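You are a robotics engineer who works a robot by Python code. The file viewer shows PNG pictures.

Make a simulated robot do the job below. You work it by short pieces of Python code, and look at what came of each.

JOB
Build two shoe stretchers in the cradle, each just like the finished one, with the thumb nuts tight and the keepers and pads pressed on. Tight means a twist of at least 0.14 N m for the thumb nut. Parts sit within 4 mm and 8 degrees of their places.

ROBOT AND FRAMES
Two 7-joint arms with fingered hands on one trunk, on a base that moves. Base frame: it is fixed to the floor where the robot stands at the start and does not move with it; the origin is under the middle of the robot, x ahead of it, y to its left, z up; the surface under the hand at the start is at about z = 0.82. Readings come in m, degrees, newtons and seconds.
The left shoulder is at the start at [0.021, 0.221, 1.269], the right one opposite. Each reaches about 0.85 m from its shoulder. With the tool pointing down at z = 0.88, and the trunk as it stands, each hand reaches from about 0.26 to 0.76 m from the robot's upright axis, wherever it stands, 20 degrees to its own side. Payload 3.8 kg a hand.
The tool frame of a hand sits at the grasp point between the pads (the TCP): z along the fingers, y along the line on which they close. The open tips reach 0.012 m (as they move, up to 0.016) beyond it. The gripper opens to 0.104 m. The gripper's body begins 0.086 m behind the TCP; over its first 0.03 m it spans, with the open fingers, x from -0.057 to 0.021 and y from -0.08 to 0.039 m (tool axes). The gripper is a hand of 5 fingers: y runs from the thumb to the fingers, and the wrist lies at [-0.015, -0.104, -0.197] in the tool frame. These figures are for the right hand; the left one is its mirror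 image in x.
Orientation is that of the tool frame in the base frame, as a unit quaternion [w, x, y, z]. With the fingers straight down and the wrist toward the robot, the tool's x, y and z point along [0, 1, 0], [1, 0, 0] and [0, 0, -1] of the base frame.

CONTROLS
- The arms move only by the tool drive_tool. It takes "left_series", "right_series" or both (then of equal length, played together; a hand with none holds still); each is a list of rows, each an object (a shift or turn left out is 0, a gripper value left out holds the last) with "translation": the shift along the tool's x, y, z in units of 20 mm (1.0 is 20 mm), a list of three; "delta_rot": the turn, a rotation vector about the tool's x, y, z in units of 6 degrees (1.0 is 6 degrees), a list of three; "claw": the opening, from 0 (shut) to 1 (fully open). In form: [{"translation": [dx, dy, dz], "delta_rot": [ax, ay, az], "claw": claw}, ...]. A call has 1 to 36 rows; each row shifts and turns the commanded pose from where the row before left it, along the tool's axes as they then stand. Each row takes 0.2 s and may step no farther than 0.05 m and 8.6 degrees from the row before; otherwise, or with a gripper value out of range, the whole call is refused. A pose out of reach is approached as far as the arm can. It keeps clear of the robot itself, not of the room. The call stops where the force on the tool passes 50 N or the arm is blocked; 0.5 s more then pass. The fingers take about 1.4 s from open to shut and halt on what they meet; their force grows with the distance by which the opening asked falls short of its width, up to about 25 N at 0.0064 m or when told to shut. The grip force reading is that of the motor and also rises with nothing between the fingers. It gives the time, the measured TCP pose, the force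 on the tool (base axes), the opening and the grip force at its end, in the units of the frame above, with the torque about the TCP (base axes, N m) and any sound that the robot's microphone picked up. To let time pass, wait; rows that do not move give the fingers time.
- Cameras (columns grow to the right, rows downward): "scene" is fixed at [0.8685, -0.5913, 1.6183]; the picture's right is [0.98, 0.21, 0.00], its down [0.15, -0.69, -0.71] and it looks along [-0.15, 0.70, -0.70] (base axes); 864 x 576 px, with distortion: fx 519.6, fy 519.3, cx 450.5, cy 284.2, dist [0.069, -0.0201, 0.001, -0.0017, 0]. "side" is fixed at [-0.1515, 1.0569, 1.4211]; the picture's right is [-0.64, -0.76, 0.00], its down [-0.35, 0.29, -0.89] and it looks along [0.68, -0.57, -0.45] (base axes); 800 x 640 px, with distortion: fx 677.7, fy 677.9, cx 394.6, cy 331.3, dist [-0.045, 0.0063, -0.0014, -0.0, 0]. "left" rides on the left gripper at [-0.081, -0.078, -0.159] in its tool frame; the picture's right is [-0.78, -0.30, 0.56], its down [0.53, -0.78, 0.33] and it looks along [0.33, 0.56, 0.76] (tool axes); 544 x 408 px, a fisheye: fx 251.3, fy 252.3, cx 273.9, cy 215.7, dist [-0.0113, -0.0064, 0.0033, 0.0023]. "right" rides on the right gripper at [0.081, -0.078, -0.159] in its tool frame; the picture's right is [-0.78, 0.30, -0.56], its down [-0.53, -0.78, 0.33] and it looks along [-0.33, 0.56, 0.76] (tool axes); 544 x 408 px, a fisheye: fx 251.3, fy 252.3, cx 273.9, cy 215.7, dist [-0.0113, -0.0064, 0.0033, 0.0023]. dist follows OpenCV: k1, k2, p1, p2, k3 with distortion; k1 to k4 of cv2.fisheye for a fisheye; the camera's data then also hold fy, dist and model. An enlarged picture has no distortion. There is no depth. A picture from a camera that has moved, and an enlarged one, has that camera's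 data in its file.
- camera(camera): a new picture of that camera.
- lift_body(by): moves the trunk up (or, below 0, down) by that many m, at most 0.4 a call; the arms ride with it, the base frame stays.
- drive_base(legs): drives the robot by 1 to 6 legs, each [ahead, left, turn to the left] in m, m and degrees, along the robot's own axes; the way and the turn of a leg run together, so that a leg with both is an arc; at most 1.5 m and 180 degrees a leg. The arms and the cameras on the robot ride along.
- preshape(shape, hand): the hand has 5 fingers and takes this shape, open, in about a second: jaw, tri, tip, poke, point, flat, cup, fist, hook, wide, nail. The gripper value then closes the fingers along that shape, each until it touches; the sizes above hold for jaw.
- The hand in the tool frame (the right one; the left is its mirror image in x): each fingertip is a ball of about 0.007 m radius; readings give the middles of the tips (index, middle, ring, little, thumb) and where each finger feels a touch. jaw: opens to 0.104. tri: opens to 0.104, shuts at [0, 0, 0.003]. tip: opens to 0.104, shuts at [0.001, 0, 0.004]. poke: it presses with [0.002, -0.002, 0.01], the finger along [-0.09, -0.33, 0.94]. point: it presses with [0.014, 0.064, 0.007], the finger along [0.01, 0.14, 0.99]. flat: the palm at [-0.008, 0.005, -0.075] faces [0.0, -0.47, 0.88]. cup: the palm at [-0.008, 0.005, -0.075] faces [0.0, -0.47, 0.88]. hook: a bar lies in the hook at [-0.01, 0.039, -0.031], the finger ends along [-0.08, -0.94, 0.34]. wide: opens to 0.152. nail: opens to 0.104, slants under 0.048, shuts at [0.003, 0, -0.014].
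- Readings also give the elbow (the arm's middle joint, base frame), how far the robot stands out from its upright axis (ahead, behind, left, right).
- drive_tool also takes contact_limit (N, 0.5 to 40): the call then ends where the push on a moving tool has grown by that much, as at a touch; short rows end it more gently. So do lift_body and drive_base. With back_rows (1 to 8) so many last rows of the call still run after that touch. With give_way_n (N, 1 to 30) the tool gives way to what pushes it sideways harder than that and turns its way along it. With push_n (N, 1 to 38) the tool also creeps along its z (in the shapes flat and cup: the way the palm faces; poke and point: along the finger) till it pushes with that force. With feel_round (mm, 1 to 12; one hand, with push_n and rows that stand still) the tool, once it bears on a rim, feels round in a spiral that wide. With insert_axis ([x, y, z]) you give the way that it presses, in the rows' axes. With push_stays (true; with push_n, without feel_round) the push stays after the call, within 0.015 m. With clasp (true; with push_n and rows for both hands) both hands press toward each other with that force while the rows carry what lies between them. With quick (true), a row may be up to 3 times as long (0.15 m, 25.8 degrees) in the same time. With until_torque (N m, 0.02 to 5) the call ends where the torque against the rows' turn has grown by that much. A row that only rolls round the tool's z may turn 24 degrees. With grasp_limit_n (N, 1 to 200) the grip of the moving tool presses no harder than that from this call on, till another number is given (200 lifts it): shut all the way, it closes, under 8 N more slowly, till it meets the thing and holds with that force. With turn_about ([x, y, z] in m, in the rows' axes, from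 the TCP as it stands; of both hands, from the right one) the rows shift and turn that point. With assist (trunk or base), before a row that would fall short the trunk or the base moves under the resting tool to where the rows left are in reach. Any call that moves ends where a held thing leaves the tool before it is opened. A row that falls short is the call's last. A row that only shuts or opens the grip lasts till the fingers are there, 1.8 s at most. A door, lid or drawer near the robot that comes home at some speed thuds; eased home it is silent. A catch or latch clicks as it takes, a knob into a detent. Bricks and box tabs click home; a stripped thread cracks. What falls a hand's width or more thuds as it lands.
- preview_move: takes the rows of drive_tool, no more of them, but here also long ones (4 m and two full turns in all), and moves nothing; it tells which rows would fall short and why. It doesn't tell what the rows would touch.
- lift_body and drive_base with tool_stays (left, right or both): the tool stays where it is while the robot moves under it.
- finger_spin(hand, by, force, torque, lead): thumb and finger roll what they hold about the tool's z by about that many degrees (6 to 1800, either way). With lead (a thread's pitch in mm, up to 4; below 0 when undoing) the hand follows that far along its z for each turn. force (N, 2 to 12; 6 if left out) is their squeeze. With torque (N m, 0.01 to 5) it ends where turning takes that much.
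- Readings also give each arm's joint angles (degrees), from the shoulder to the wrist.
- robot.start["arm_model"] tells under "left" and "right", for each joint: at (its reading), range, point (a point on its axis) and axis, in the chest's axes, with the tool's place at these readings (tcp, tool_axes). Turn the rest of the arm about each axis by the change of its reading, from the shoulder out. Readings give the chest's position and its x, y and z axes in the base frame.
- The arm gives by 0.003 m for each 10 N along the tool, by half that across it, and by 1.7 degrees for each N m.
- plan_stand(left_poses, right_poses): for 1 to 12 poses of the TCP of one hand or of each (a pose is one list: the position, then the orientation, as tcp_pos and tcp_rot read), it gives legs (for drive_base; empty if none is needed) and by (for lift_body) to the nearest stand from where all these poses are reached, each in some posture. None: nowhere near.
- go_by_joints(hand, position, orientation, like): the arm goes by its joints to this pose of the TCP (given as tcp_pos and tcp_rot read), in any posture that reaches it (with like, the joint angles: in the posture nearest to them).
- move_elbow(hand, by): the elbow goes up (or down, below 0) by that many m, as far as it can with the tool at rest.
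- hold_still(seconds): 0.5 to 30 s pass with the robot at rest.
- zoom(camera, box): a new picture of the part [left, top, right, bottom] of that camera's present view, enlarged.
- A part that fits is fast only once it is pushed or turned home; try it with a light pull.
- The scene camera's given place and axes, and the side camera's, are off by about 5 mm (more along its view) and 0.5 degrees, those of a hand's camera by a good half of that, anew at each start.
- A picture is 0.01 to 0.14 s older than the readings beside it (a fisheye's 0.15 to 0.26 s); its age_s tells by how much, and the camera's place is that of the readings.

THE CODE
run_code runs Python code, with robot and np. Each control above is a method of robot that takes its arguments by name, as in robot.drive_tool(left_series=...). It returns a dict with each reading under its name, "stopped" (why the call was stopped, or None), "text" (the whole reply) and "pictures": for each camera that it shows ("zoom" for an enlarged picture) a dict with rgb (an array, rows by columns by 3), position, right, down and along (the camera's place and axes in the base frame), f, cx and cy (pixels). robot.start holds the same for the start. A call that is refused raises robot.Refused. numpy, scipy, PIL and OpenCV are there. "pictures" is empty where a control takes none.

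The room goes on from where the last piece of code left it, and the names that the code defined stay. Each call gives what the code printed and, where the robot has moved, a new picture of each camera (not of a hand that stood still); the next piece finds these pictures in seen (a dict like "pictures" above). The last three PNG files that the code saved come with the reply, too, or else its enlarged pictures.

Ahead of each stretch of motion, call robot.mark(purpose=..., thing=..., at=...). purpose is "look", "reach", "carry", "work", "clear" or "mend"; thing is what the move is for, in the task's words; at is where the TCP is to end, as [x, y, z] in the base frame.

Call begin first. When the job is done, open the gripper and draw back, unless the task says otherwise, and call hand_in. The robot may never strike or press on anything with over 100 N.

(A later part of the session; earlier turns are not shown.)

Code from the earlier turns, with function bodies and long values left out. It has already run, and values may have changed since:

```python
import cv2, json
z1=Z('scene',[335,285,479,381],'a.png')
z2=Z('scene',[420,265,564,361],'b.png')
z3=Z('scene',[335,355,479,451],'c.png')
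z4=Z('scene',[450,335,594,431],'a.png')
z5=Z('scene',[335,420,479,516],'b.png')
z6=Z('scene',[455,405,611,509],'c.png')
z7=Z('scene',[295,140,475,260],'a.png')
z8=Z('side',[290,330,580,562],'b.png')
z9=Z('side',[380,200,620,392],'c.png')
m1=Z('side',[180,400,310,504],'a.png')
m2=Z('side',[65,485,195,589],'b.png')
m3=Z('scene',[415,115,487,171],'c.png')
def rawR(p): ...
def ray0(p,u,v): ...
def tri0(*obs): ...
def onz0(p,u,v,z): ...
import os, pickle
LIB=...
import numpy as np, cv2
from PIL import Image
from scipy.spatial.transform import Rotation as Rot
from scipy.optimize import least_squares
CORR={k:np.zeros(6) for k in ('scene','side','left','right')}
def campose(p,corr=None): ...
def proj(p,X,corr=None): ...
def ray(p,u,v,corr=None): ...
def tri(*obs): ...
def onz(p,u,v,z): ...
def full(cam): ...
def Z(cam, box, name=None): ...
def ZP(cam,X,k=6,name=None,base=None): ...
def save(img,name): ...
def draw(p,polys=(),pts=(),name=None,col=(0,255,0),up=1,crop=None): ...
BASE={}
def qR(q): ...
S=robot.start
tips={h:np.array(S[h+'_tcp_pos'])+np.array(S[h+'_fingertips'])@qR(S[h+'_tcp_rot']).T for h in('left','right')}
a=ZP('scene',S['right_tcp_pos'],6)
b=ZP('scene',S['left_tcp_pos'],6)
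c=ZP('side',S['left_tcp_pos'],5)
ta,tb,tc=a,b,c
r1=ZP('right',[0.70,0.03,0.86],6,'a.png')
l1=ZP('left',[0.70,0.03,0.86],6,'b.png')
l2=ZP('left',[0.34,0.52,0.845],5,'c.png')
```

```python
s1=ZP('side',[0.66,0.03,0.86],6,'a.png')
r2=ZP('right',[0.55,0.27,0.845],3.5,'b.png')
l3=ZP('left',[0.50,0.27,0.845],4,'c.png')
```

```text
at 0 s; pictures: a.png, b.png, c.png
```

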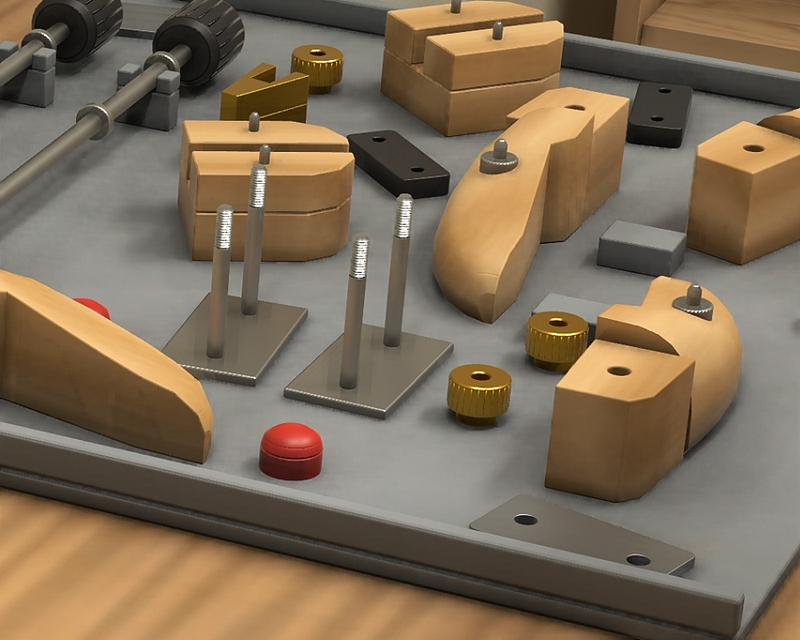

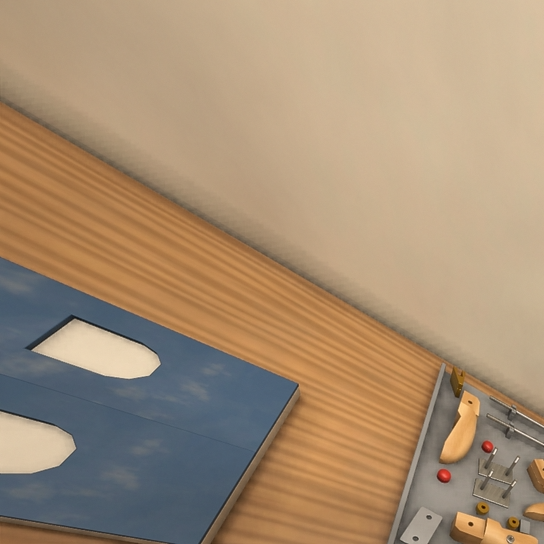

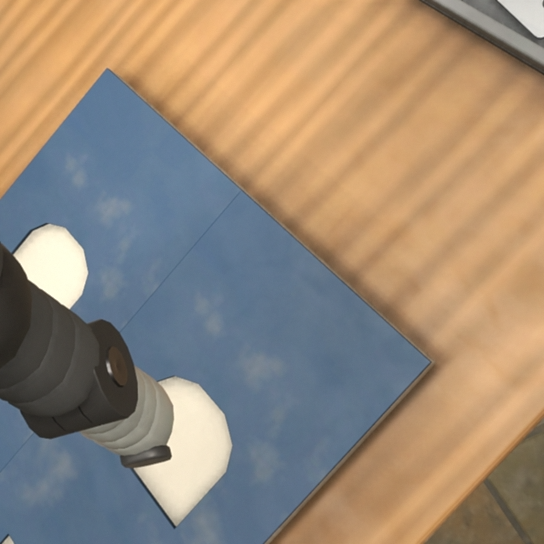

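```python
OBS={
'cNL':[(z7,137,529),(z8,769,136),(l3,431,361)],
'cNR':[(z7,659,475),(z8,399,41),(l3,108,68),(r2,299,384)],
'cFL':[(z7,146,65),(z8,494,579)],
'cFR':[(z7,568,29),(z8,21,399),(l2,52,210)],
'c1':[(z7,193,187),(z8,551,384),(l2,341,410)],
'c2':[(z7,321,176),(z8,423,343),(l2,274,285)],
'c3':[(z7,324,216),(z8,455,302),(l2,315,239)],
'c4':[(z7,194,228),(z8,579,341),(l2,386,360)],
'c5':[(z7,420,166),(z8,326,310),(l2,228,199)],
'c6':[(z7,545,155),(z8,212,271),(l2,179,107)],
'c7':[(z7,551,195),(z8,248,236),(l2,214,67)],
'c8':[(z7,424,207),(z8,360,270),(l2,266,155)],
'hA':[(z1,217,201),(s1,619,371),(l1,421,448)],
'hB':[(z3,584,382),(s1,575,107)],
'hC':[(z3,317,392),(s1,755,149)],
'hD':[(z2,449,153),(z9,188,273)],
'n1':[(z1,391,273),(s1,481,376),(r1,226,460),(l1,339,388)],
'n2':[(z1,378,418),(s1,558,322),(r1,367,527),(l1,450,289)],
'n4':[(z6,353,265),(s1,317,53)],
'p1':[(z1,130,133),(s1,638,560)],'p2':[(z1,251,140),(s1,526,520)],
'k1':[(z4,76,465),(s1,419,170)],'k2':[(z4,177,526),(s1,380,139)],
'k3':[(z5,581,336),(s1,648,114)],'k4':[(z5,625,458),(s1,663,91)],
's1':[(z1,523,152),(s1,360,238),(r1,268,288),(l1,226,307)],
's2':[(z1,536,253),(s1,405,197),(r1,376,335),(l1,292,230)],
's3':[(z1,681,138),(s1,225,208),(r1,287,186),(l1,136,272)],
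's4':[(z1,713,237),(s1,259,168),(r1,389,227),(l1,187,198)],
}
KNOWN=[(ta,tips['right'][4],232,247),(ta,tips['right'][2],600,376),(ta,tips['right'][3],541,359),
(tb,tips['left'][4],252,260),(tb,tips['left'][0],606,309),
(tc,tips['left'][4],577,369),(tc,tips['left'][3],181,243),(tc,tips['left'][2],203,297),(tc,tips['left'][1],238,300),(tc,tips['left'][0],277,288)]
CN=['scene','side','left','right']
def bundle(OBS,KNOWN,verbose=True):
    names=list(OBS); X0=np.array([tri(*OBS[n])[0] for n in names])
    def res(x):
        C={c:x[6*i:6*i+6] for i,c in enumerate(CN)}; X=x[24:].reshape(-1,3); r=[]
        for n,P in zip(names,X):
            for p,u,v in OBS[n]: r+=list((proj(p,P,C)-[u,v])/1.2)
        for p,P,u,v in KNOWN: r+=list((proj(p,P,C)-[u,v])/4.)
        for c in CN:
            s=1 if c in('scene','side') else 0.55
            r+=list(C[c][:3]/(np.radians(0.4)*s))+list(C[c][3:]/(np.array([.004,.004,.007])*s))
        for g in 'chnpks':
            zs=np.array([P[2] for n,P in zip(names,X) if n[0]==g]); r+=list((zs-zs.mean())/0.0001)
        return np.array(r)
    x0=np.concatenate([CORR[c] for c in CN]+[X0.ravel()])
    s=least_squares(res,x0,x_scale=0.001,loss='soft_l1')
    cov=np.linalg.inv(s.jac.T@s.jac)
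    for i,c in enumerate(CN): CORR[c]=s.x[6*i:6*i+6].copy(); print(c,np.degrees(CORR[c][:3]),CORR[c][3:]*1000)
    X=dict(zip(names,s.x[24:].reshape(-1,3))); sd=np.sqrt(np.diag(cov))[24:].reshape(-1,3)
    if verbose:
        for i,n in enumerate(names): print(n,X[n],sd[i]*1000,[np.round(proj(p,X[n])-[u,v],1).tolist() for p,u,v in OBS[n]])
        print([np.round(proj(p,P)-[u,v],1).tolist() for p,P,u,v in KNOWN])
    return X
PX=bundle(OBS,KNOWN)
```

```text
scene [-0.4241 -0.0999  0.2193] [ 1.4103  1.0511 -5.6933]
side [-0.0805 -0.1228 -0.1474] [-1.514  -1.2681  1.4919]
left [-0.1689 -0.1222  0.3172] [-2.1995  1.8336 -1.2541]
right [0.1872 0.117  0.0222] [ 1.8961 -2.7153  0.567 ]
cNL [0.4007 0.2144 0.8403] [0.9752 1.1743 1.0442] [[-0.3, 0.5], [0.1, -0.4], [-0.6, 0.1]]
cNR [0.6332 0.3036 0.8403] [1.0428 1.4019 1.0449] [[0.2, 0.1], [0.2, -0.0], [0.0, 0.1], [-0.2, -0.1]]
cFL [0.2497 0.6061 0.8403] [1.6606 2.0208 1.0507] [[-0.0, -0.2], [0.1, -0.1]]
cFR [0.4827 0.6962 0.8403] [1.5924 2.3047 1.0511] [[-0.4, -0.4], [-0.4, -1.7], [0.3, 0.5]]
c1 [0.3238 0.4904 0.8403] [1.3891 1.7319 1.0477] [[0.9, 0.6], [-0.1, 0.1], [0.2, 0.6]]
c2 [0.3885 0.5157 0.8403] [1.3442 1.7835 1.0481] [[-0.8, -0.1], [-0.3, -0.8], [-0.4, -0.0]]
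c3 [0.4024 0.4791 0.8403] [1.3006 1.6934 1.0471] [[-1.4, -0.3], [-0.1, -0.1], [-0.5, -0.8]]
c4 [0.338  0.4541 0.8403] [1.3085 1.6398 1.0469] [[0.4, -0.3], [0.2, 0.2], [0.3, -0.0]]
c5 [0.4405 0.5358 0.8403] [1.329  1.8305 1.0479] [[0.4, 0.8], [-0.1, 0.1], [-0.0, 0.5]]
c6 [0.5057 0.5605 0.8403] [1.3371 1.9263 1.0485] [[-0.1, 0.9], [-0.4, 0.7], [0.2, -0.1]]
c7 [0.5191 0.5241 0.8403] [1.2972 1.8409 1.0477] [[-0.1, -0.4], [0.6, 0.3], [-0.6, -0.7]]
c8 [0.4545 0.4987 0.8403] [1.2829 1.7667 1.0483] [[0.8, -0.3], [0.8, 1.4], [0.1, -0.3]]
hA [0.5803 0.0199 0.8659] [0.8319 1.0237 0.9757] [[0.1, -0.8], [-0.3, 0.0], [0.9, -0.3]]
hB [ 0.7459 -0.1662  0.8659] [1.2234 1.263  0.9838] [[-0.0, 0.2], [-0.2, 0.7]]
hC [ 0.6756 -0.1841  0.8659] [1.1454 1.213  0.9839] [[-0.9, 0.0], [-1.3, -1.1]]
hD [0.8018 0.143  0.8659] [1.2288 1.4931 0.9821] [[0.1, 0.2], [0.0, 1.0]]
n1 [0.6366 0.0193 0.8441] [0.9022 1.0709 1.0171] [[-0.3, 0.1], [-0.3, 0.2], [0.3, -0.5], [0.4, 0.3]]
n2 [ 0.6488 -0.0378  0.8441] [0.9516 1.0925 1.0191] [[-0.4, 0.1], [-0.0, 0.6], [0.2, -0.0], [-0.5, -0.3]]
n4 [ 0.8905 -0.1833  0.8441] [1.6    1.4856 1.027 ] [[0.2, -0.2], [0.4, -0.2]]
p1 [0.5285 0.0704 0.8322] [0.8444 1.0631 1.0103] [[0.2, -0.2], [0.2, -0.2]]
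p2 [0.57   0.0756 0.8322] [0.8644 1.0924 1.0103] [[-0.4, 0.3], [-0.4, 0.1]]
k1 [ 0.7887 -0.1279  0.8371] [1.3233 1.3392 1.1527] [[-0.8, 0.2], [-1.1, -0.8]]
k2 [ 0.8202 -0.1412  0.8371] [1.4027 1.3876 1.1518] [[-0.6, 0.4], [-1.3, 0.0]]
k3 [ 0.7639 -0.2456  0.8371] [1.4224 1.4157 1.1566] [[1.2, -0.1], [8.0, 3.9]]
k4 [ 0.7819 -0.2742  0.837 ] [1.4321 1.4599 1.1562] [[0.3, -0.3], [0.7, -0.9]]
s1 [0.6773 0.0404 0.8886] [0.9358 1.0908 0.8932] [[0.1, 0.4], [0.5, -1.0], [0.0, -0.0], [-0.6, 0.8]]
s2 [0.6914 0.0008 0.8886] [0.9732 1.1005 0.8933] [[-0.2, 0.5], [-0.2, 0.4], [-0.1, 0.2], [-0.3, -0.0]]
s3 [0.725  0.0567 0.8886] [1.0208 1.1412 0.8928] [[0.6, -0.0], [0.4, 0.1], [-0.1, 0.3], [-0.1, 0.2]]
s4 [0.7432 0.019  0.8885] [1.0869 1.1729 0.8953] [[0.6, -1.4], [0.5, -0.1], [-0.1, -0.2], [1.0, -0.4]]
[[2.8, 1.2], [-2.6, 0.5], [0.4, 0.6], [1.5, -5.3], [-0.2, -0.6], [2.8, -0.4], [-0.1, 0.2], [-2.9, -1.4], [0.4, 0.1], [-0.8, 0.1]]
at 0 s; pictures: none, as the robot has not moved
```

```python
LIB2=r'''
TH=np.radians(21.05)
RT=Rot.from_euler('z',TH).as_matrix()
def T(X): return np.asarray(X,float)@RT          # base -> bench frame
def B(X): return np.asarray(X,float)@RT.T        # bench -> base frame
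def mm(X): return np.round(np.asarray(X)*1000,1)
def tz(p,u,v,z): return T(onz(p,u,v,z))
def ortho(p,c,z,w,h,res=0.0002,grid=0.01):
    """top view of plane z about bench point c; picture right = +Tx, up = +Ty"""
    nx,ny=int(w/res),int(h/res)
    xs=c[0]+(np.arange(nx)-nx/2)*res; ys=c[1]-(np.arange(ny)-ny/2)*res
    XX,YY=np.meshgrid(xs,ys); P=B(np.stack([XX,YY,np.full_like(XX,z)],-1)); uv=proj(p,P).astype(np.float32)
    im=cv2.remap(np.ascontiguousarray(p['rgb']),uv[...,0],uv[...,1],cv2.INTER_CUBIC)
    if grid:
        ov=im.copy()
        for g in np.arange(np.ceil(xs[0]/grid),np.floor(xs[-1]/grid)+1):
            u=int(round((g*grid-xs[0])/res)); cv2.line(ov,(u,0),(u,ny),(0,255,255),1)
        for g in np.arange(np.ceil(ys[-1]/grid),np.floor(ys[0]/grid)+1):
            v=int(round((ys[0]-g*grid)/res)); cv2.line(ov,(0,v),(nx,v),(0,255,255),1)
        im=cv2.addWeighted(im,0.75,ov,0.25,0)
        for g in np.arange(np.ceil(xs[0]/grid),np.floor(xs[-1]/grid)+1):
            u=int(round((g*grid-xs[0])/res)); cv2.putText(im,'%d'%round(g*grid*1000),(u-12,10),0,0.35,(255,255,255),1,cv2.LINE_AA)
        for g in np.arange(np.ceil(ys[-1]/grid),np.floor(ys[0]/grid)+1):
            v=int(round((ys[0]-g*grid)/res)); cv2.putText(im,'%d'%round(g*grid*1000),(0,v+4),0,0.35,(255,255,255),1,cv2.LINE_AA)
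    return im
'''
open('lib2.py','w').write(LIB2); exec(LIB2)
for n in PX: print(n,mm(T(PX[n])))
ZC=0.8403
ca=ZP('scene',B([0.575,0.33,0.84]),6); cb=ZP('scene',B([0.575,0.19,0.84]),6)
cc=ZP('side',B([0.515,0.37,0.84]),6); cd=ZP('side',B([0.515,0.19,0.84]),6)
ce=ZP('side',B([0.64,0.37,0.84]),6); cf=ZP('side',B([0.64,0.19,0.84]),6)
save(np.hstack([ortho(ca,[0.515,0.35],ZC,0.12,0.16),ortho(cc,[0.515,0.35],ZC,0.12,0.16)]),'a.png')
save(np.hstack([ortho(cb,[0.515,0.19],ZC,0.12,0.12),ortho(cd,[0.515,0.19],ZC,0.12,0.12)]),'b.png')
save(cc['rgb'],'c.png')
```

```text
cNL [451.   56.2 840.3]
cNR [700.   55.9 840.3]
cFL [450.7 476.  840.3]
cFR [700.5 476.4 840.3]
c1 [478.4 341.4 840.3]
c2 [547.8 341.8 840.3]
c3 [547.7 302.6 840.3]
c4 [478.6 302.4 840.3]
c5 [603.5 341.8 840.3]
c6 [673.3 341.4 840.3]
c7 [672.7 302.7 840.3]
c8 [603.3 302.2 840.3]
hA [ 548.7 -189.9  865.9]
hB [ 636.4 -423.   865.9]
hC [ 564.4 -414.5  865.9]
hD [ 799.6 -154.5  865.9]
n1 [ 601.1 -210.7  844.1]
n2 [ 591.9 -268.3  844.1]
n4 [ 765.3 -490.9  844.1]
p1 [ 518.6 -124.1  832.2]
p2 [ 559.1 -134.1  832.2]
k1 [ 690.1 -402.7  837.1]
k2 [ 714.7 -426.3  837.1]
k3 [ 624.7 -503.6  837.1]
k4 [ 631.2 -536.7  837. ]
s1 [ 646.6 -205.5  888.6]
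s2 [ 645.5 -247.6  888.6]
s3 [ 697.  -207.5  888.6]
s4 [ 700.5 -249.2  888.5]
at 0 s; pictures: a.png, b.png, c.png
```

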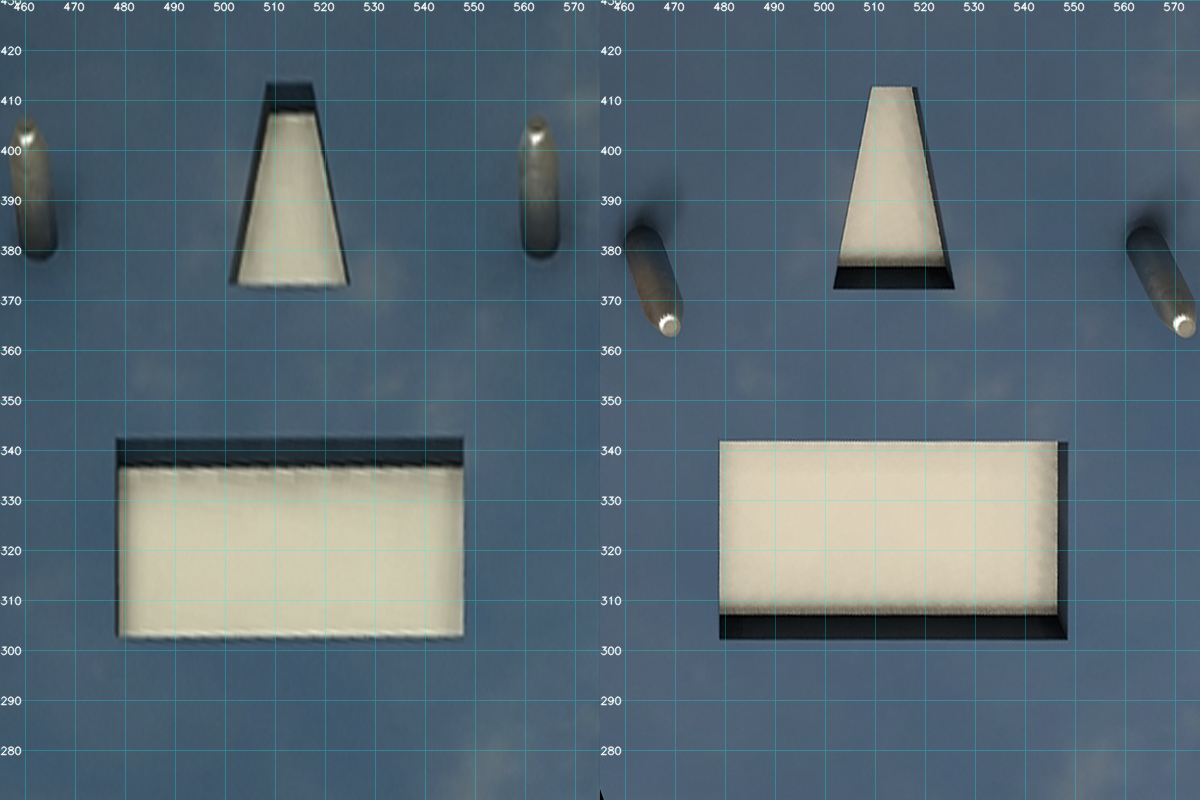

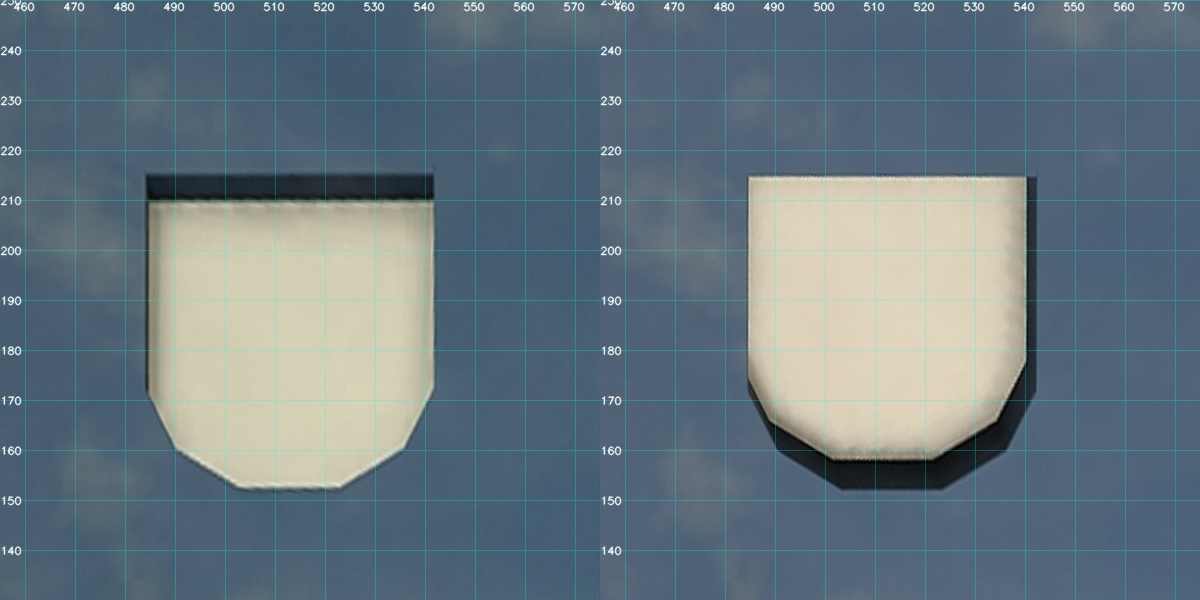

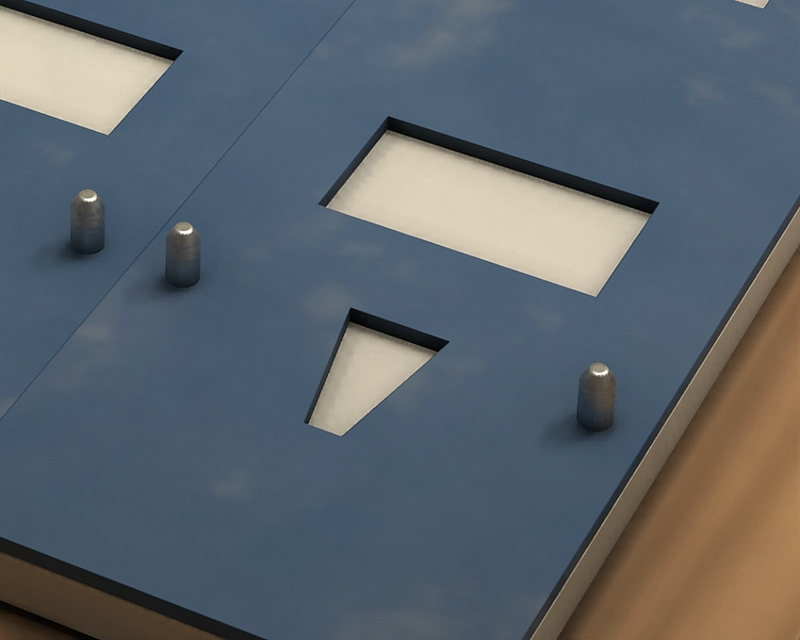

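```python
def tt(*o):
    X,e=tri(*o); return mm(T(X)),e
print('studplate1 corners',tt((z1,470,247),(s1,385,411)),tt((z1,582,235),(s1,285,389)),tt((z1,488,408),(s1,454,343)))
print('heel1 top',tt((z4,174,83),(s1,198,152)) ,'?')
print('heel1 pins',tt((z4,131,131),(s1,264,147)),tt((z4,203,206),(s1,254,115)))
sa=ZP('side',B([0.72,-0.36,0.85]),6,'a.png')
sb=ZP('side',B([0.79,-0.17,0.85]),6,'b.png')
sc=ZP('side',B([0.55,-0.36,0.85]),6,'c.png')
```

```text
studplate1 corners (array([ 628.2, -193.2,  831.8]), [0.16, 0.16]) (array([ 665.3, -193.9,  831.6]), [0.03, 0.03]) (array([ 626.5, -260.4,  831.8]), [0.07, 0.07])
heel1 top (array([ 740.2, -297. ,  869.9]), [1.93, 1.93]) ?
heel1 pins (array([ 722.2, -313.8,  870.4]), [0.16, 0.16]) (array([ 737.9, -343.8,  870.3]), [0.13, 0.13])
at 0 s; pictures: a.png, b.png, c.png
```

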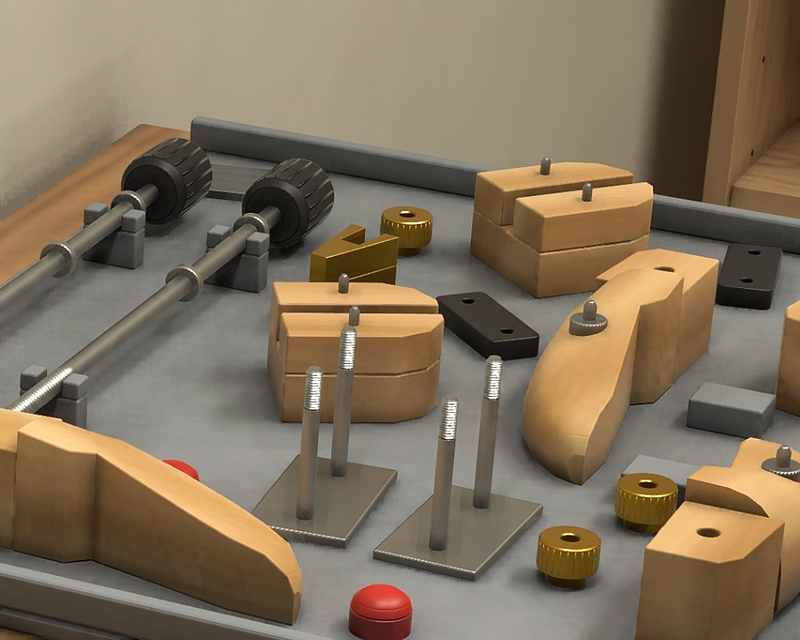

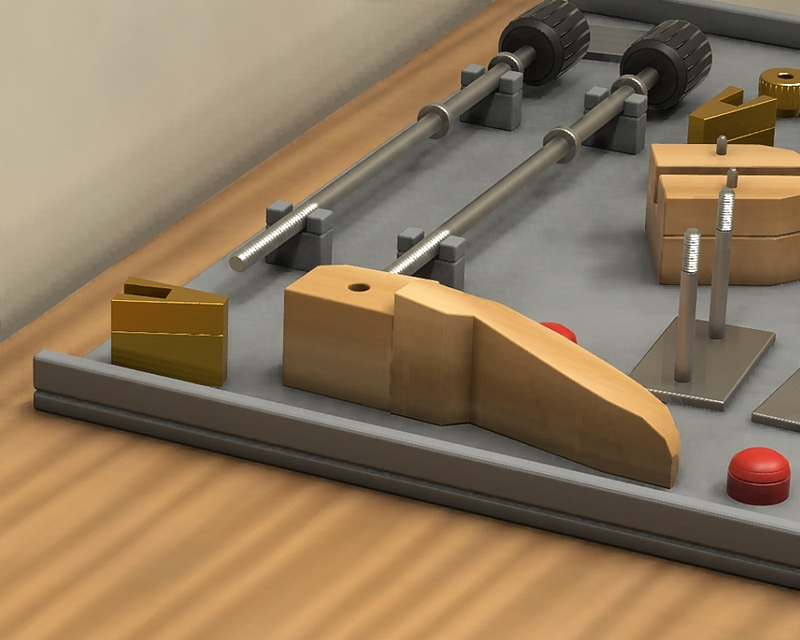

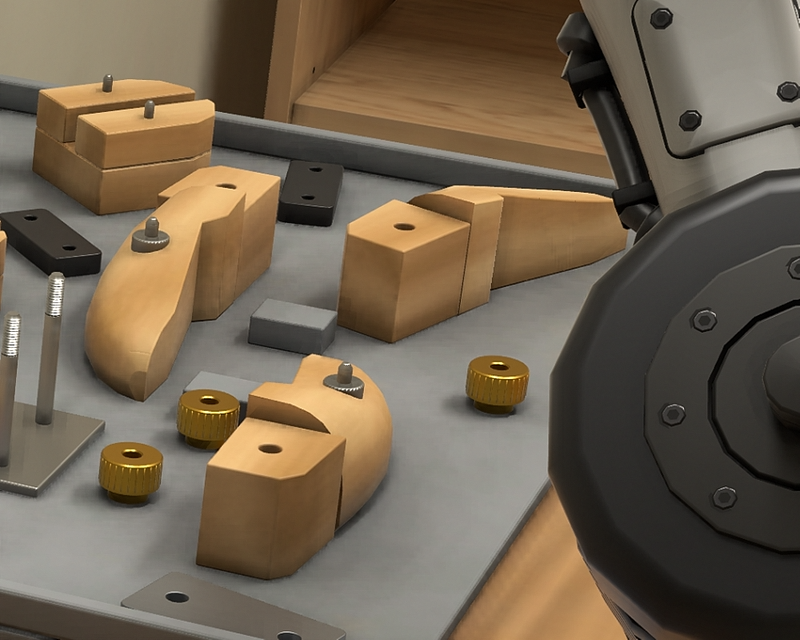

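```python
print('HC top rear inner',tt((z3,287,316),(sc,403,252)),' bottom',mm(tz(sc,392,344,0.829)))
print('HC top front inner',tt((z3,247,439),(sc,470,224)))
print('HC body top rear inner',tt((z3,238,440),(sc,473,203)))
print('HC body corner',tt((z3,218,511),(sc,504,196)))
print('HB rear inner top',tt((z3,538,460),(sc,280,176)))
print('HB rear inner bottom on 829',mm(tz(z3,543,528,0.829)))
print('HB pad stud tip',tt((z3,583,160),(sc,152,219)))
print('HA pad stud tip',tt((z1,206,349),(sc,346,364)))
print('HD body top rear inner',tt((z2,380,111),(sb,395,291)),tt((z2,321,121),(sb,447,316)),tt((z2,304,141),(sb,473,316)))
print('HD rear inner top',tt((z2,505,118),(sb,285,287)))
print('wedge1 top',tt((z2,549,101),(sb,224,303)),tt((z2,553,113),(sb,229,294)),tt((z2,640,58),(sb,111,299)),tt((z2,666,98),(sb,129,277)))
print('wedge1 bottom',mm(tz(sb,222,386,0.829)),mm(tz(sb,112,362,0.829)))
print('spindle far tip',tt((z2,666,246),(sb,237,263)))
print('collars',tt((z4,455,269),(sb,560,145)),tt((z4,636,245),(sb,434,121)),tt((z4,516,469),(sb,628,90)),tt((z4,706,443),(sb,505,68)))
print('heel2 pins',tt((z6,95,254),(sa,588,185)),tt((z6,201,317),(sa,546,159)))
print('heel2 top',tt((z6,109,179),(sa,542,219)),tt((z6,279,273),(sa,476,173)))
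print('heel1 top',tt((z4,174,83),(sa,286,337)),tt((z4,292,201),(sa,273,282)))
print('nut3',tt((z3,117,262),(sc,498,366)))
print('pad tops',tt((z1,498,112),(sa,380,593)))
print('block top',tt((z3,359,275),(sc,327,328)),tt((z3,454,264),(sc,250,316)))
save(np.hstack([ortho(z3,[0.635,-0.375],0.8659,0.07,0.16),ortho(z3,[0.635,-0.375],0.829,0.07,0.16),ortho(sc,[0.635,-0.375],0.829,0.07,0.16)]),'a.png')
mf=ZP('scene',[0.60,0.68,0.85],6)
print('model nuts',tt((m3,293,92),(m1,323,279)),tt((m3,442,80),(m1,178,221)))
print('model pad',tt((m3,303,240),(m1,546,160)))
print('model keeper holes',tt((m2,553,184),(z7,0,0)) if 0 else '')
save(mf['rgb'],'b.png')
```

```text
HC top rear inner (array([ 558.2, -389.3,  865.4]), [0.01, 0.01])  bottom [ 557.3 -387.7  829. ]
HC top front inner (array([ 544.1, -426.4,  866.8]), [1.15, 1.15])
HC body top rear inner (array([ 543.5, -430.2,  873.9]), [0.18, 0.18])
HC body corner (array([ 536.6, -448.9,  871.9]), [0.27, 0.27])
HB rear inner top (array([ 621.4, -444.1,  866. ]), [0.13, 0.13])
HB rear inner bottom on 829 [ 621.2 -444.1  829. ]
HB pad stud tip (array([ 645.2, -356.7,  873.2]), [0.0, 0.0])
HA pad stud tip (array([ 542.8, -256.2,  873.1]), [0.02, 0.02])
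HD body top rear inner (array([ 778.7, -139.4,  874.5]), [0.1, 0.1]) (array([ 758.3, -137.3,  870.4]), [0.47, 0.47]) (array([ 751.4, -144.3,  869.1]), [0.21, 0.21])
HD rear inner top (array([ 822.1, -141.5,  866.3]), [0.08, 0.08])
wedge1 top (array([ 840.5, -130.4,  860.6]), [0.08, 0.08]) (array([ 841. , -136.5,  861.2]), [0.65, 0.65]) (array([ 877.2, -114.5,  860.4]), [0.08, 0.08]) (array([ 881.1, -135.2,  860.3]), [0.07, 0.07])
wedge1 bottom [ 840.2 -129.3  829. ] [ 884.5 -128.7  829. ]
spindle far tip (array([ 866.9, -192. ,  848. ]), [0.01, 0.01])
collars (array([ 811. , -362. ,  847.9]), [0.24, 0.24]) (array([ 866.1, -362.3,  847.8]), [0.05, 0.05]) (array([ 810.4, -430.4,  849. ]), [0.28, 0.28]) (array([ 865.4, -430.7,  848.8]), [0.16, 0.16])
heel2 pins (array([ 689.5, -489.4,  870.6]), [0.14, 0.14]) (array([ 714.8, -512. ,  870.4]), [0.05, 0.05])
heel2 top (array([ 698.9, -463.2,  862.6]), [0.12, 0.12]) (array([ 740. , -499.6,  863.8]), [0.03, 0.03])
heel1 top (array([ 739.9, -292.4,  862.9]), [0.36, 0.36]) (array([ 765.4, -341.6,  863.7]), [0.16, 0.16])
nut3 (array([ 509.9, -350.1,  844. ]), [0.14, 0.14])
pad tops (array([ 643.9, -142.6,  841.1]), [0.47, 0.47])
block top (array([ 577.4, -363.5,  840.5]), [0.85, 0.85]) (array([ 605.7, -363.3,  839.4]), [0.05, 0.05])
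model nuts (array([776.5, 511.2, 883.5]), [0.2, 0.2]) (array([818.3, 510.7, 883.8]), [0.14, 0.14])
model pad (array([769.7, 444.3, 875.8]), [0.26, 0.26])
model keeper holes
at 0 s; pictures: a.png, b.png
```

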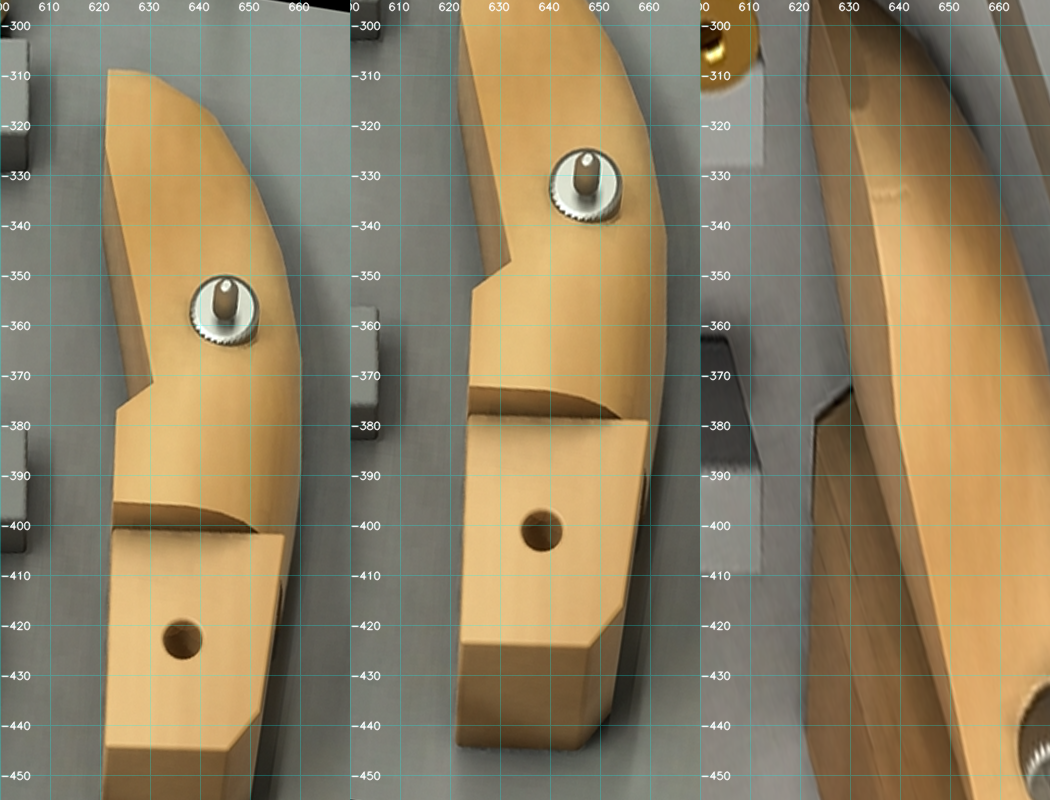

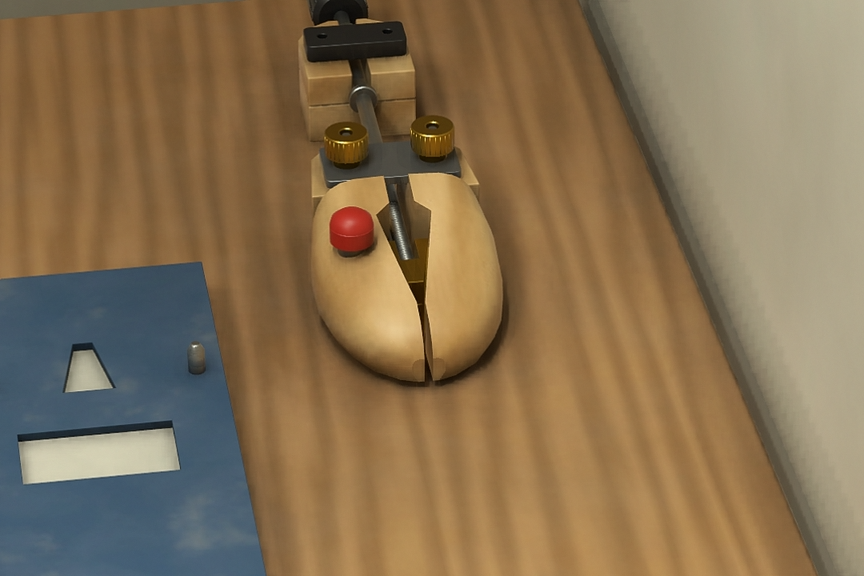

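```python
def enh(img,box,k=4,g=0.55):
    l,t,r,b=box; im=cv2.resize(img[t:b,l:r],None,fx=k,fy=k,interpolation=cv2.INTER_CUBIC)
    return (255*(im/255.)**g).astype(np.uint8)
q1=ZP('scene',B([0.797,0.49,0.86]),12); q2=ZP('side',B([0.797,0.525,0.85]),12); q3=ZP('side',B([0.797,0.47,0.86]),12)
save(enh(q1['rgb'],[282,130,582,430],3),'a.png'); save(enh(q2['rgb'],[200,100,600,520],2),'b.png'); save(enh(q3['rgb'],[150,120,650,520],2),'c.png')
```

```text
at 0 s; pictures: a.png, b.png, c.png
```

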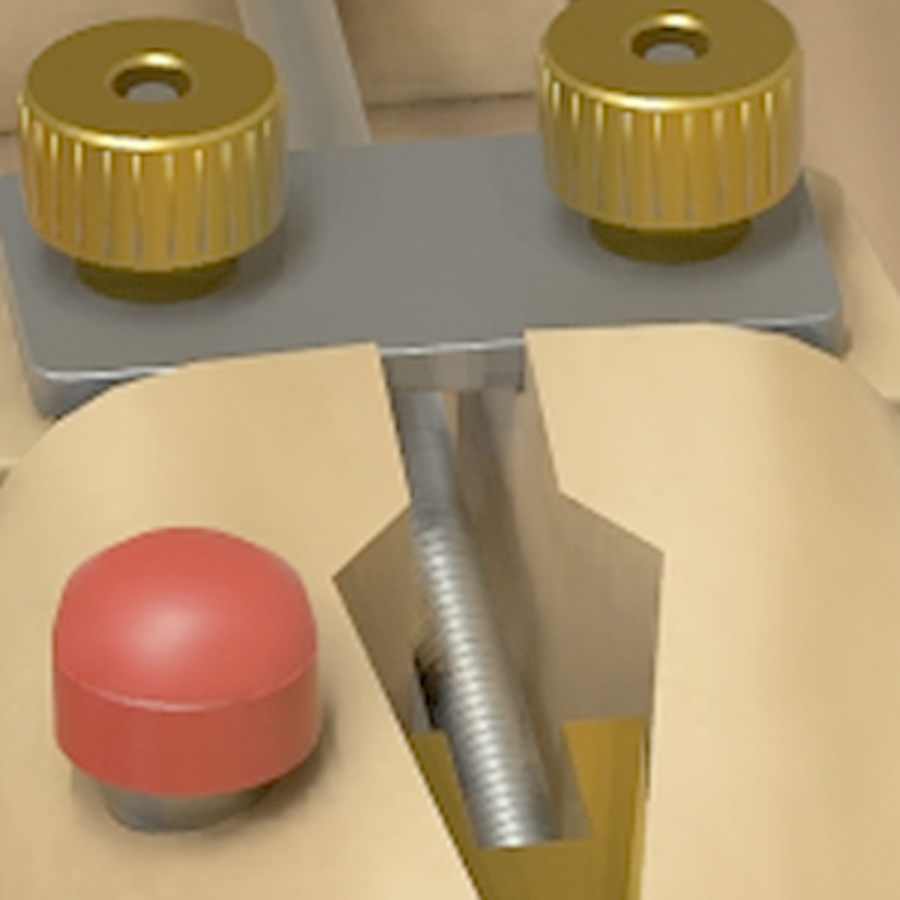

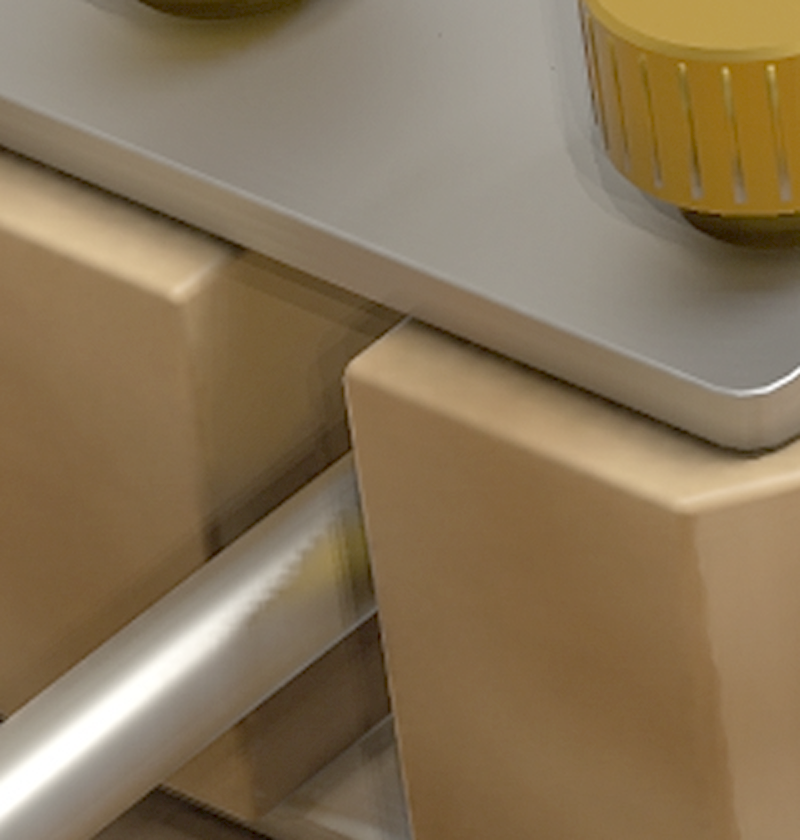

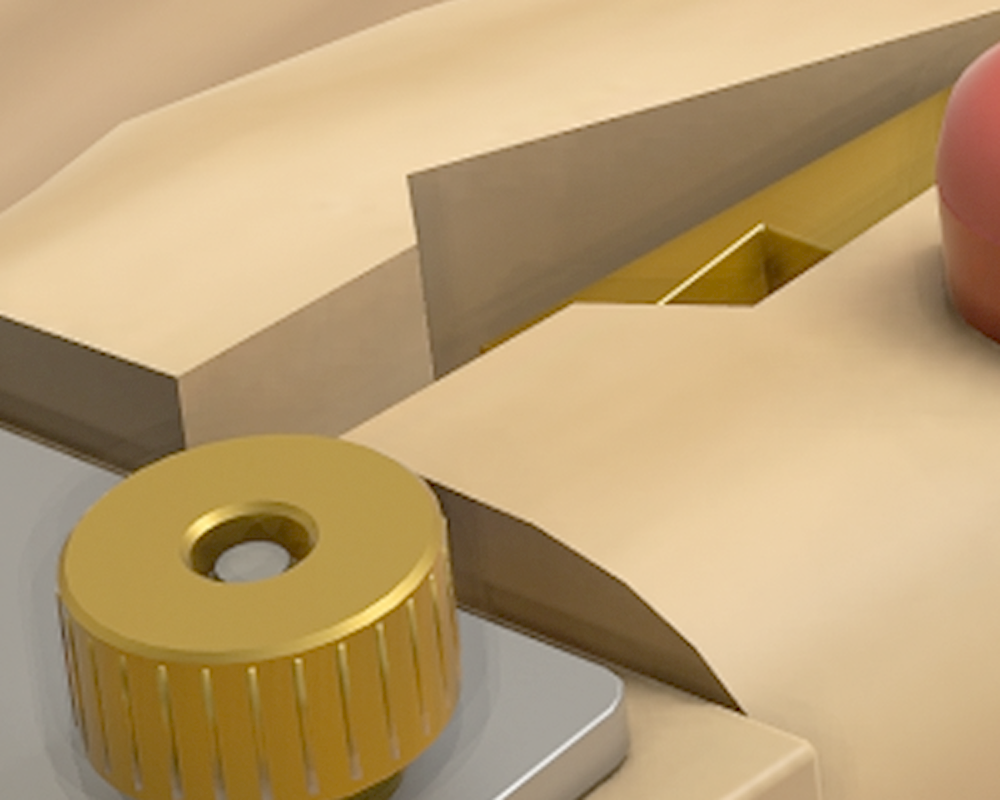

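```python
sc0=BASE['scene']; sd0=BASE['side']
ZT=0.822
print('table front edge',mm(tz(sc0,313,110,ZT)),mm(tz(sc0,285,570,ZT)),'back',mm(tz(sc0,477,98,ZT)),mm(tz(sc0,652,522,ZT)))
print('base red button',tt((sc0,247,397),(BASE['right'],65,353),(BASE['left'],456,367)))
for u,v in [(297,400),(290,385),(270,366),(240,364),(285,440),(260,485),(215,535),(170,540),(110,490),(93,450)]: print((u,v),mm(tz(sc0,u,v,0.2)))
e1=Z('side',[420,300,800,640],'a.png'); e2=Z('scene',[0,200,400,576],'b.png'); e3=Z('right',[0,200,280,408],'c.png')
```

```text
table front edge [407.4 776.7 822. ] [ 407.8 -594.2  822. ] back [946.  778.5 822. ] [ 936.  -614.3  822. ]
base red button (array([122.4, 100.7, 257.8]), [2.66, 2.24, 0.51])
(297, 400) [259.1 104.5 200. ]
(290, 385) [234.  165.1 200. ]
(270, 366) [164.5 252.4 200. ]
(240, 364) [ 66.9 277.3 200. ]
(285, 440) [232.3 -28.2 200. ]
(260, 485) [ 175.2 -153.5  200. ]
(215, 535) [  77.3 -266.6  200. ]
(170, 540) [ -31.6 -258.7  200. ]
(110, 490) [-218.2  -95.8  200. ]
(93, 450) [-300.5   35.9  200. ]
at 0 s; pictures: a.png, b.png, c.png
```

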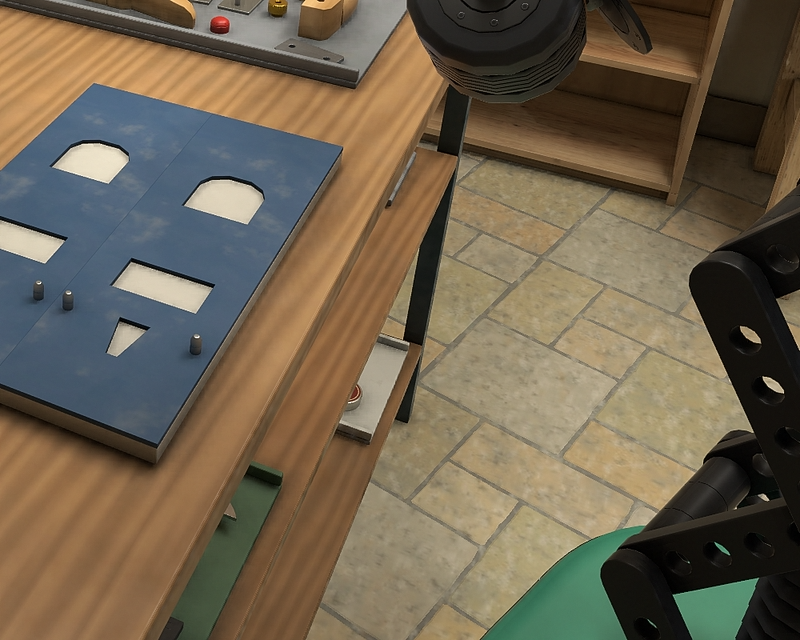

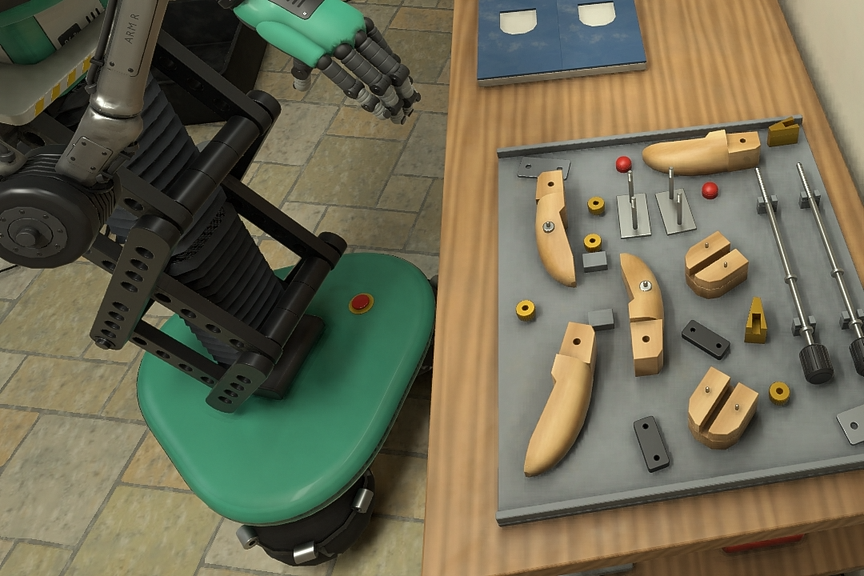

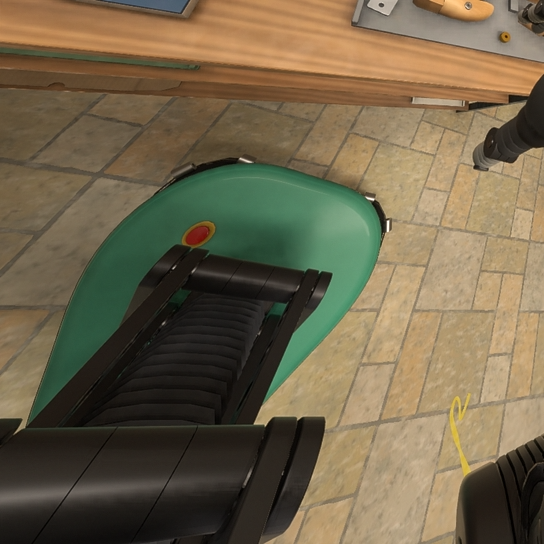

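```python
LIB3=r'''
AM=robot.start['arm_model']
def _rot(a,t):
    K=np.array([[0,-a[2],a[1]],[a[2],0,-a[0]],[-a[1],a[0],0]]); return np.eye(3)+np.sin(t)*K+(1-np.cos(t))*K@K
ARM={}
for h in ('left','right'):
    m=AM[h]; ax=np.array(m['axis'],float); ax/=np.linalg.norm(ax,axis=1)[:,None]
    U,_,Vt=np.linalg.svd(np.array(m['tool_axes'],float).T)
    ARM[h]=dict(at=np.radians(m['at']),rng=np.radians(m['range']),pt=np.array(m['point'],float),ax=ax,tcp=np.array(m['tcp'],float),R=U@Vt)
def fk(h,q):
    m=ARM[h]; R=np.eye(3); t=np.zeros(3); P=[];A=[]
    for i in range(7):
        P.append(R@m['pt'][i]+t); A.append(R@m['ax'][i])
        Ri=_rot(m['ax'][i],q[i]-m['at'][i]); t=t+R@(m['pt'][i]-Ri@m['pt'][i]); R=R@Ri
    return R@m['tcp']+t,R@m['R'],np.array(P),np.array(A)
def ik(h,p,R,q0,it=60,margin=np.radians(2)):
    q=np.array(q0,float); lo,hi=ARM[h]['rng'][:,0]+margin,ARM[h]['rng'][:,1]-margin
    for k in range(it):
        x,Rr,P,A=fk(h,q); e=np.concatenate([p-x,0.25*cv2.Rodrigues(R@Rr.T)[0].ravel()])
        if np.linalg.norm(e)<2e-4: break
        J=np.vstack([np.cross(A,x-P).T,0.25*A.T]); free=np.ones(7,bool)
        for _ in range(3):
            Jf=J*free; dq=Jf.T@np.linalg.solve(Jf@Jf.T+1e-4*np.eye(6),e)
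            bad=((q<=lo+1e-6)&(dq<0))|((q>=hi-1e-6)&(dq>0))
            if not bad.any(): break
            free&=~bad
        dq*=min(1,0.35/np.abs(dq).max()); q=np.clip(q+dq,lo,hi)
    return q,np.linalg.norm(e)
R0=np.array([[0,1,0],[1,0,0],[0,0,-1.]]).T
def toolT(yaw,tilt=0,pitch=0):
    """tool axes in the bench frame; yaw 0: fingers down, thumb toward the robot; tilt about tool y, pitch about tool x"""
    return Rot.from_euler('z',yaw,degrees=True).as_matrix()@R0@Rot.from_euler('y',tilt,degrees=True).as_matrix()@Rot.from_euler('x',pitch,degrees=True).as_matrix()
def qR(q): return Rot.from_quat([q[1],q[2],q[3],q[0]]).as_matrix()
def Rq(R):
    q=Rot.from_matrix(R).as_quat(); return [float(q[3]),float(q[0]),float(q[1]),float(q[2])]
def pose7(pT,RTool): return [float(v) for v in B(pT)]+Rq(RT@RTool)
'''
open('lib3.py','w').write(LIB3); exec(LIB3)
x,Rr,P,A=fk('right',ARM['right']['at']); print(x,np.linalg.norm(P[3]-P[1]),np.linalg.norm(P[5]-P[3]))
print('plate2',mm(tz(z6,621,390,0.8322)),mm(tz(z6,751,341,0.8322)))
print('wedge2',[mm(tz(z4,u,v,0.8604)) for u,v in [(310,339),(338,339),(363,460),(282,456),(306,401),(340,402),(339,459),(305,457)]])
print('pad1',mm(tz(z1,498,127,0.835)),'pad2',mm(tz(z2,323,347,0.835)))
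print('spindle tips',mm(tz(z2,505,265,0.848)))
for name,ps in [('spindle far',[pose7([0.866,-0.335,0.851],toolT(0))]),('plate2',[pose7([0.86,-0.54,0.835],toolT(-75))]),('wedge1',[pose7([0.865,-0.128,0.853],toolT(102))]),('half180',[pose7([0.534,0.33,0.87],toolT(180))])]:
    r=robot.plan_stand(right_poses=ps); print(name,r['text'])
```

```text
[ 0.4513 -0.0679 -0.1811] 0.2934752800492743 0.3292848918489884
plate2 [ 832.9 -533.8  832.2] [ 874.  -525.7  832.2]
wedge2 [array([ 760.5, -386.9,  860.4]), array([ 768.4, -388.2,  860.4]), array([ 766.1, -427.5,  860.4]), array([ 744.3, -422.8,  860.4]), array([ 754.8, -406.7,  860.4]), array([ 764.1, -408.5,  860.4]), array([ 759.7, -426.2,  860.4]), array([ 750.5, -424.1,  860.4])]
pad1 [ 643.  -144.1  835. ] pad2 [ 747.2 -206.5  835. ]
spindle tips [ 811.6 -191.7  848. ]
spindle far legs: [[0.15, -0.075, 0.0], [0.0, 0.0, 30.0]]
by: -0.3
plate2 legs: [[0.225, -0.3, 0.0], [0.0, 0.0, 60.0]]
by: -0.3
wedge1 legs: [[0.15, -0.075, 0.0], [0.0, 0.0, 60.0]]
by: -0.3
half180 legs: [[0.0, 0.3, 0.0], [0.0, 0.0, 30.0]]
by: -0.2
at 0 s; pictures: scene, side
```

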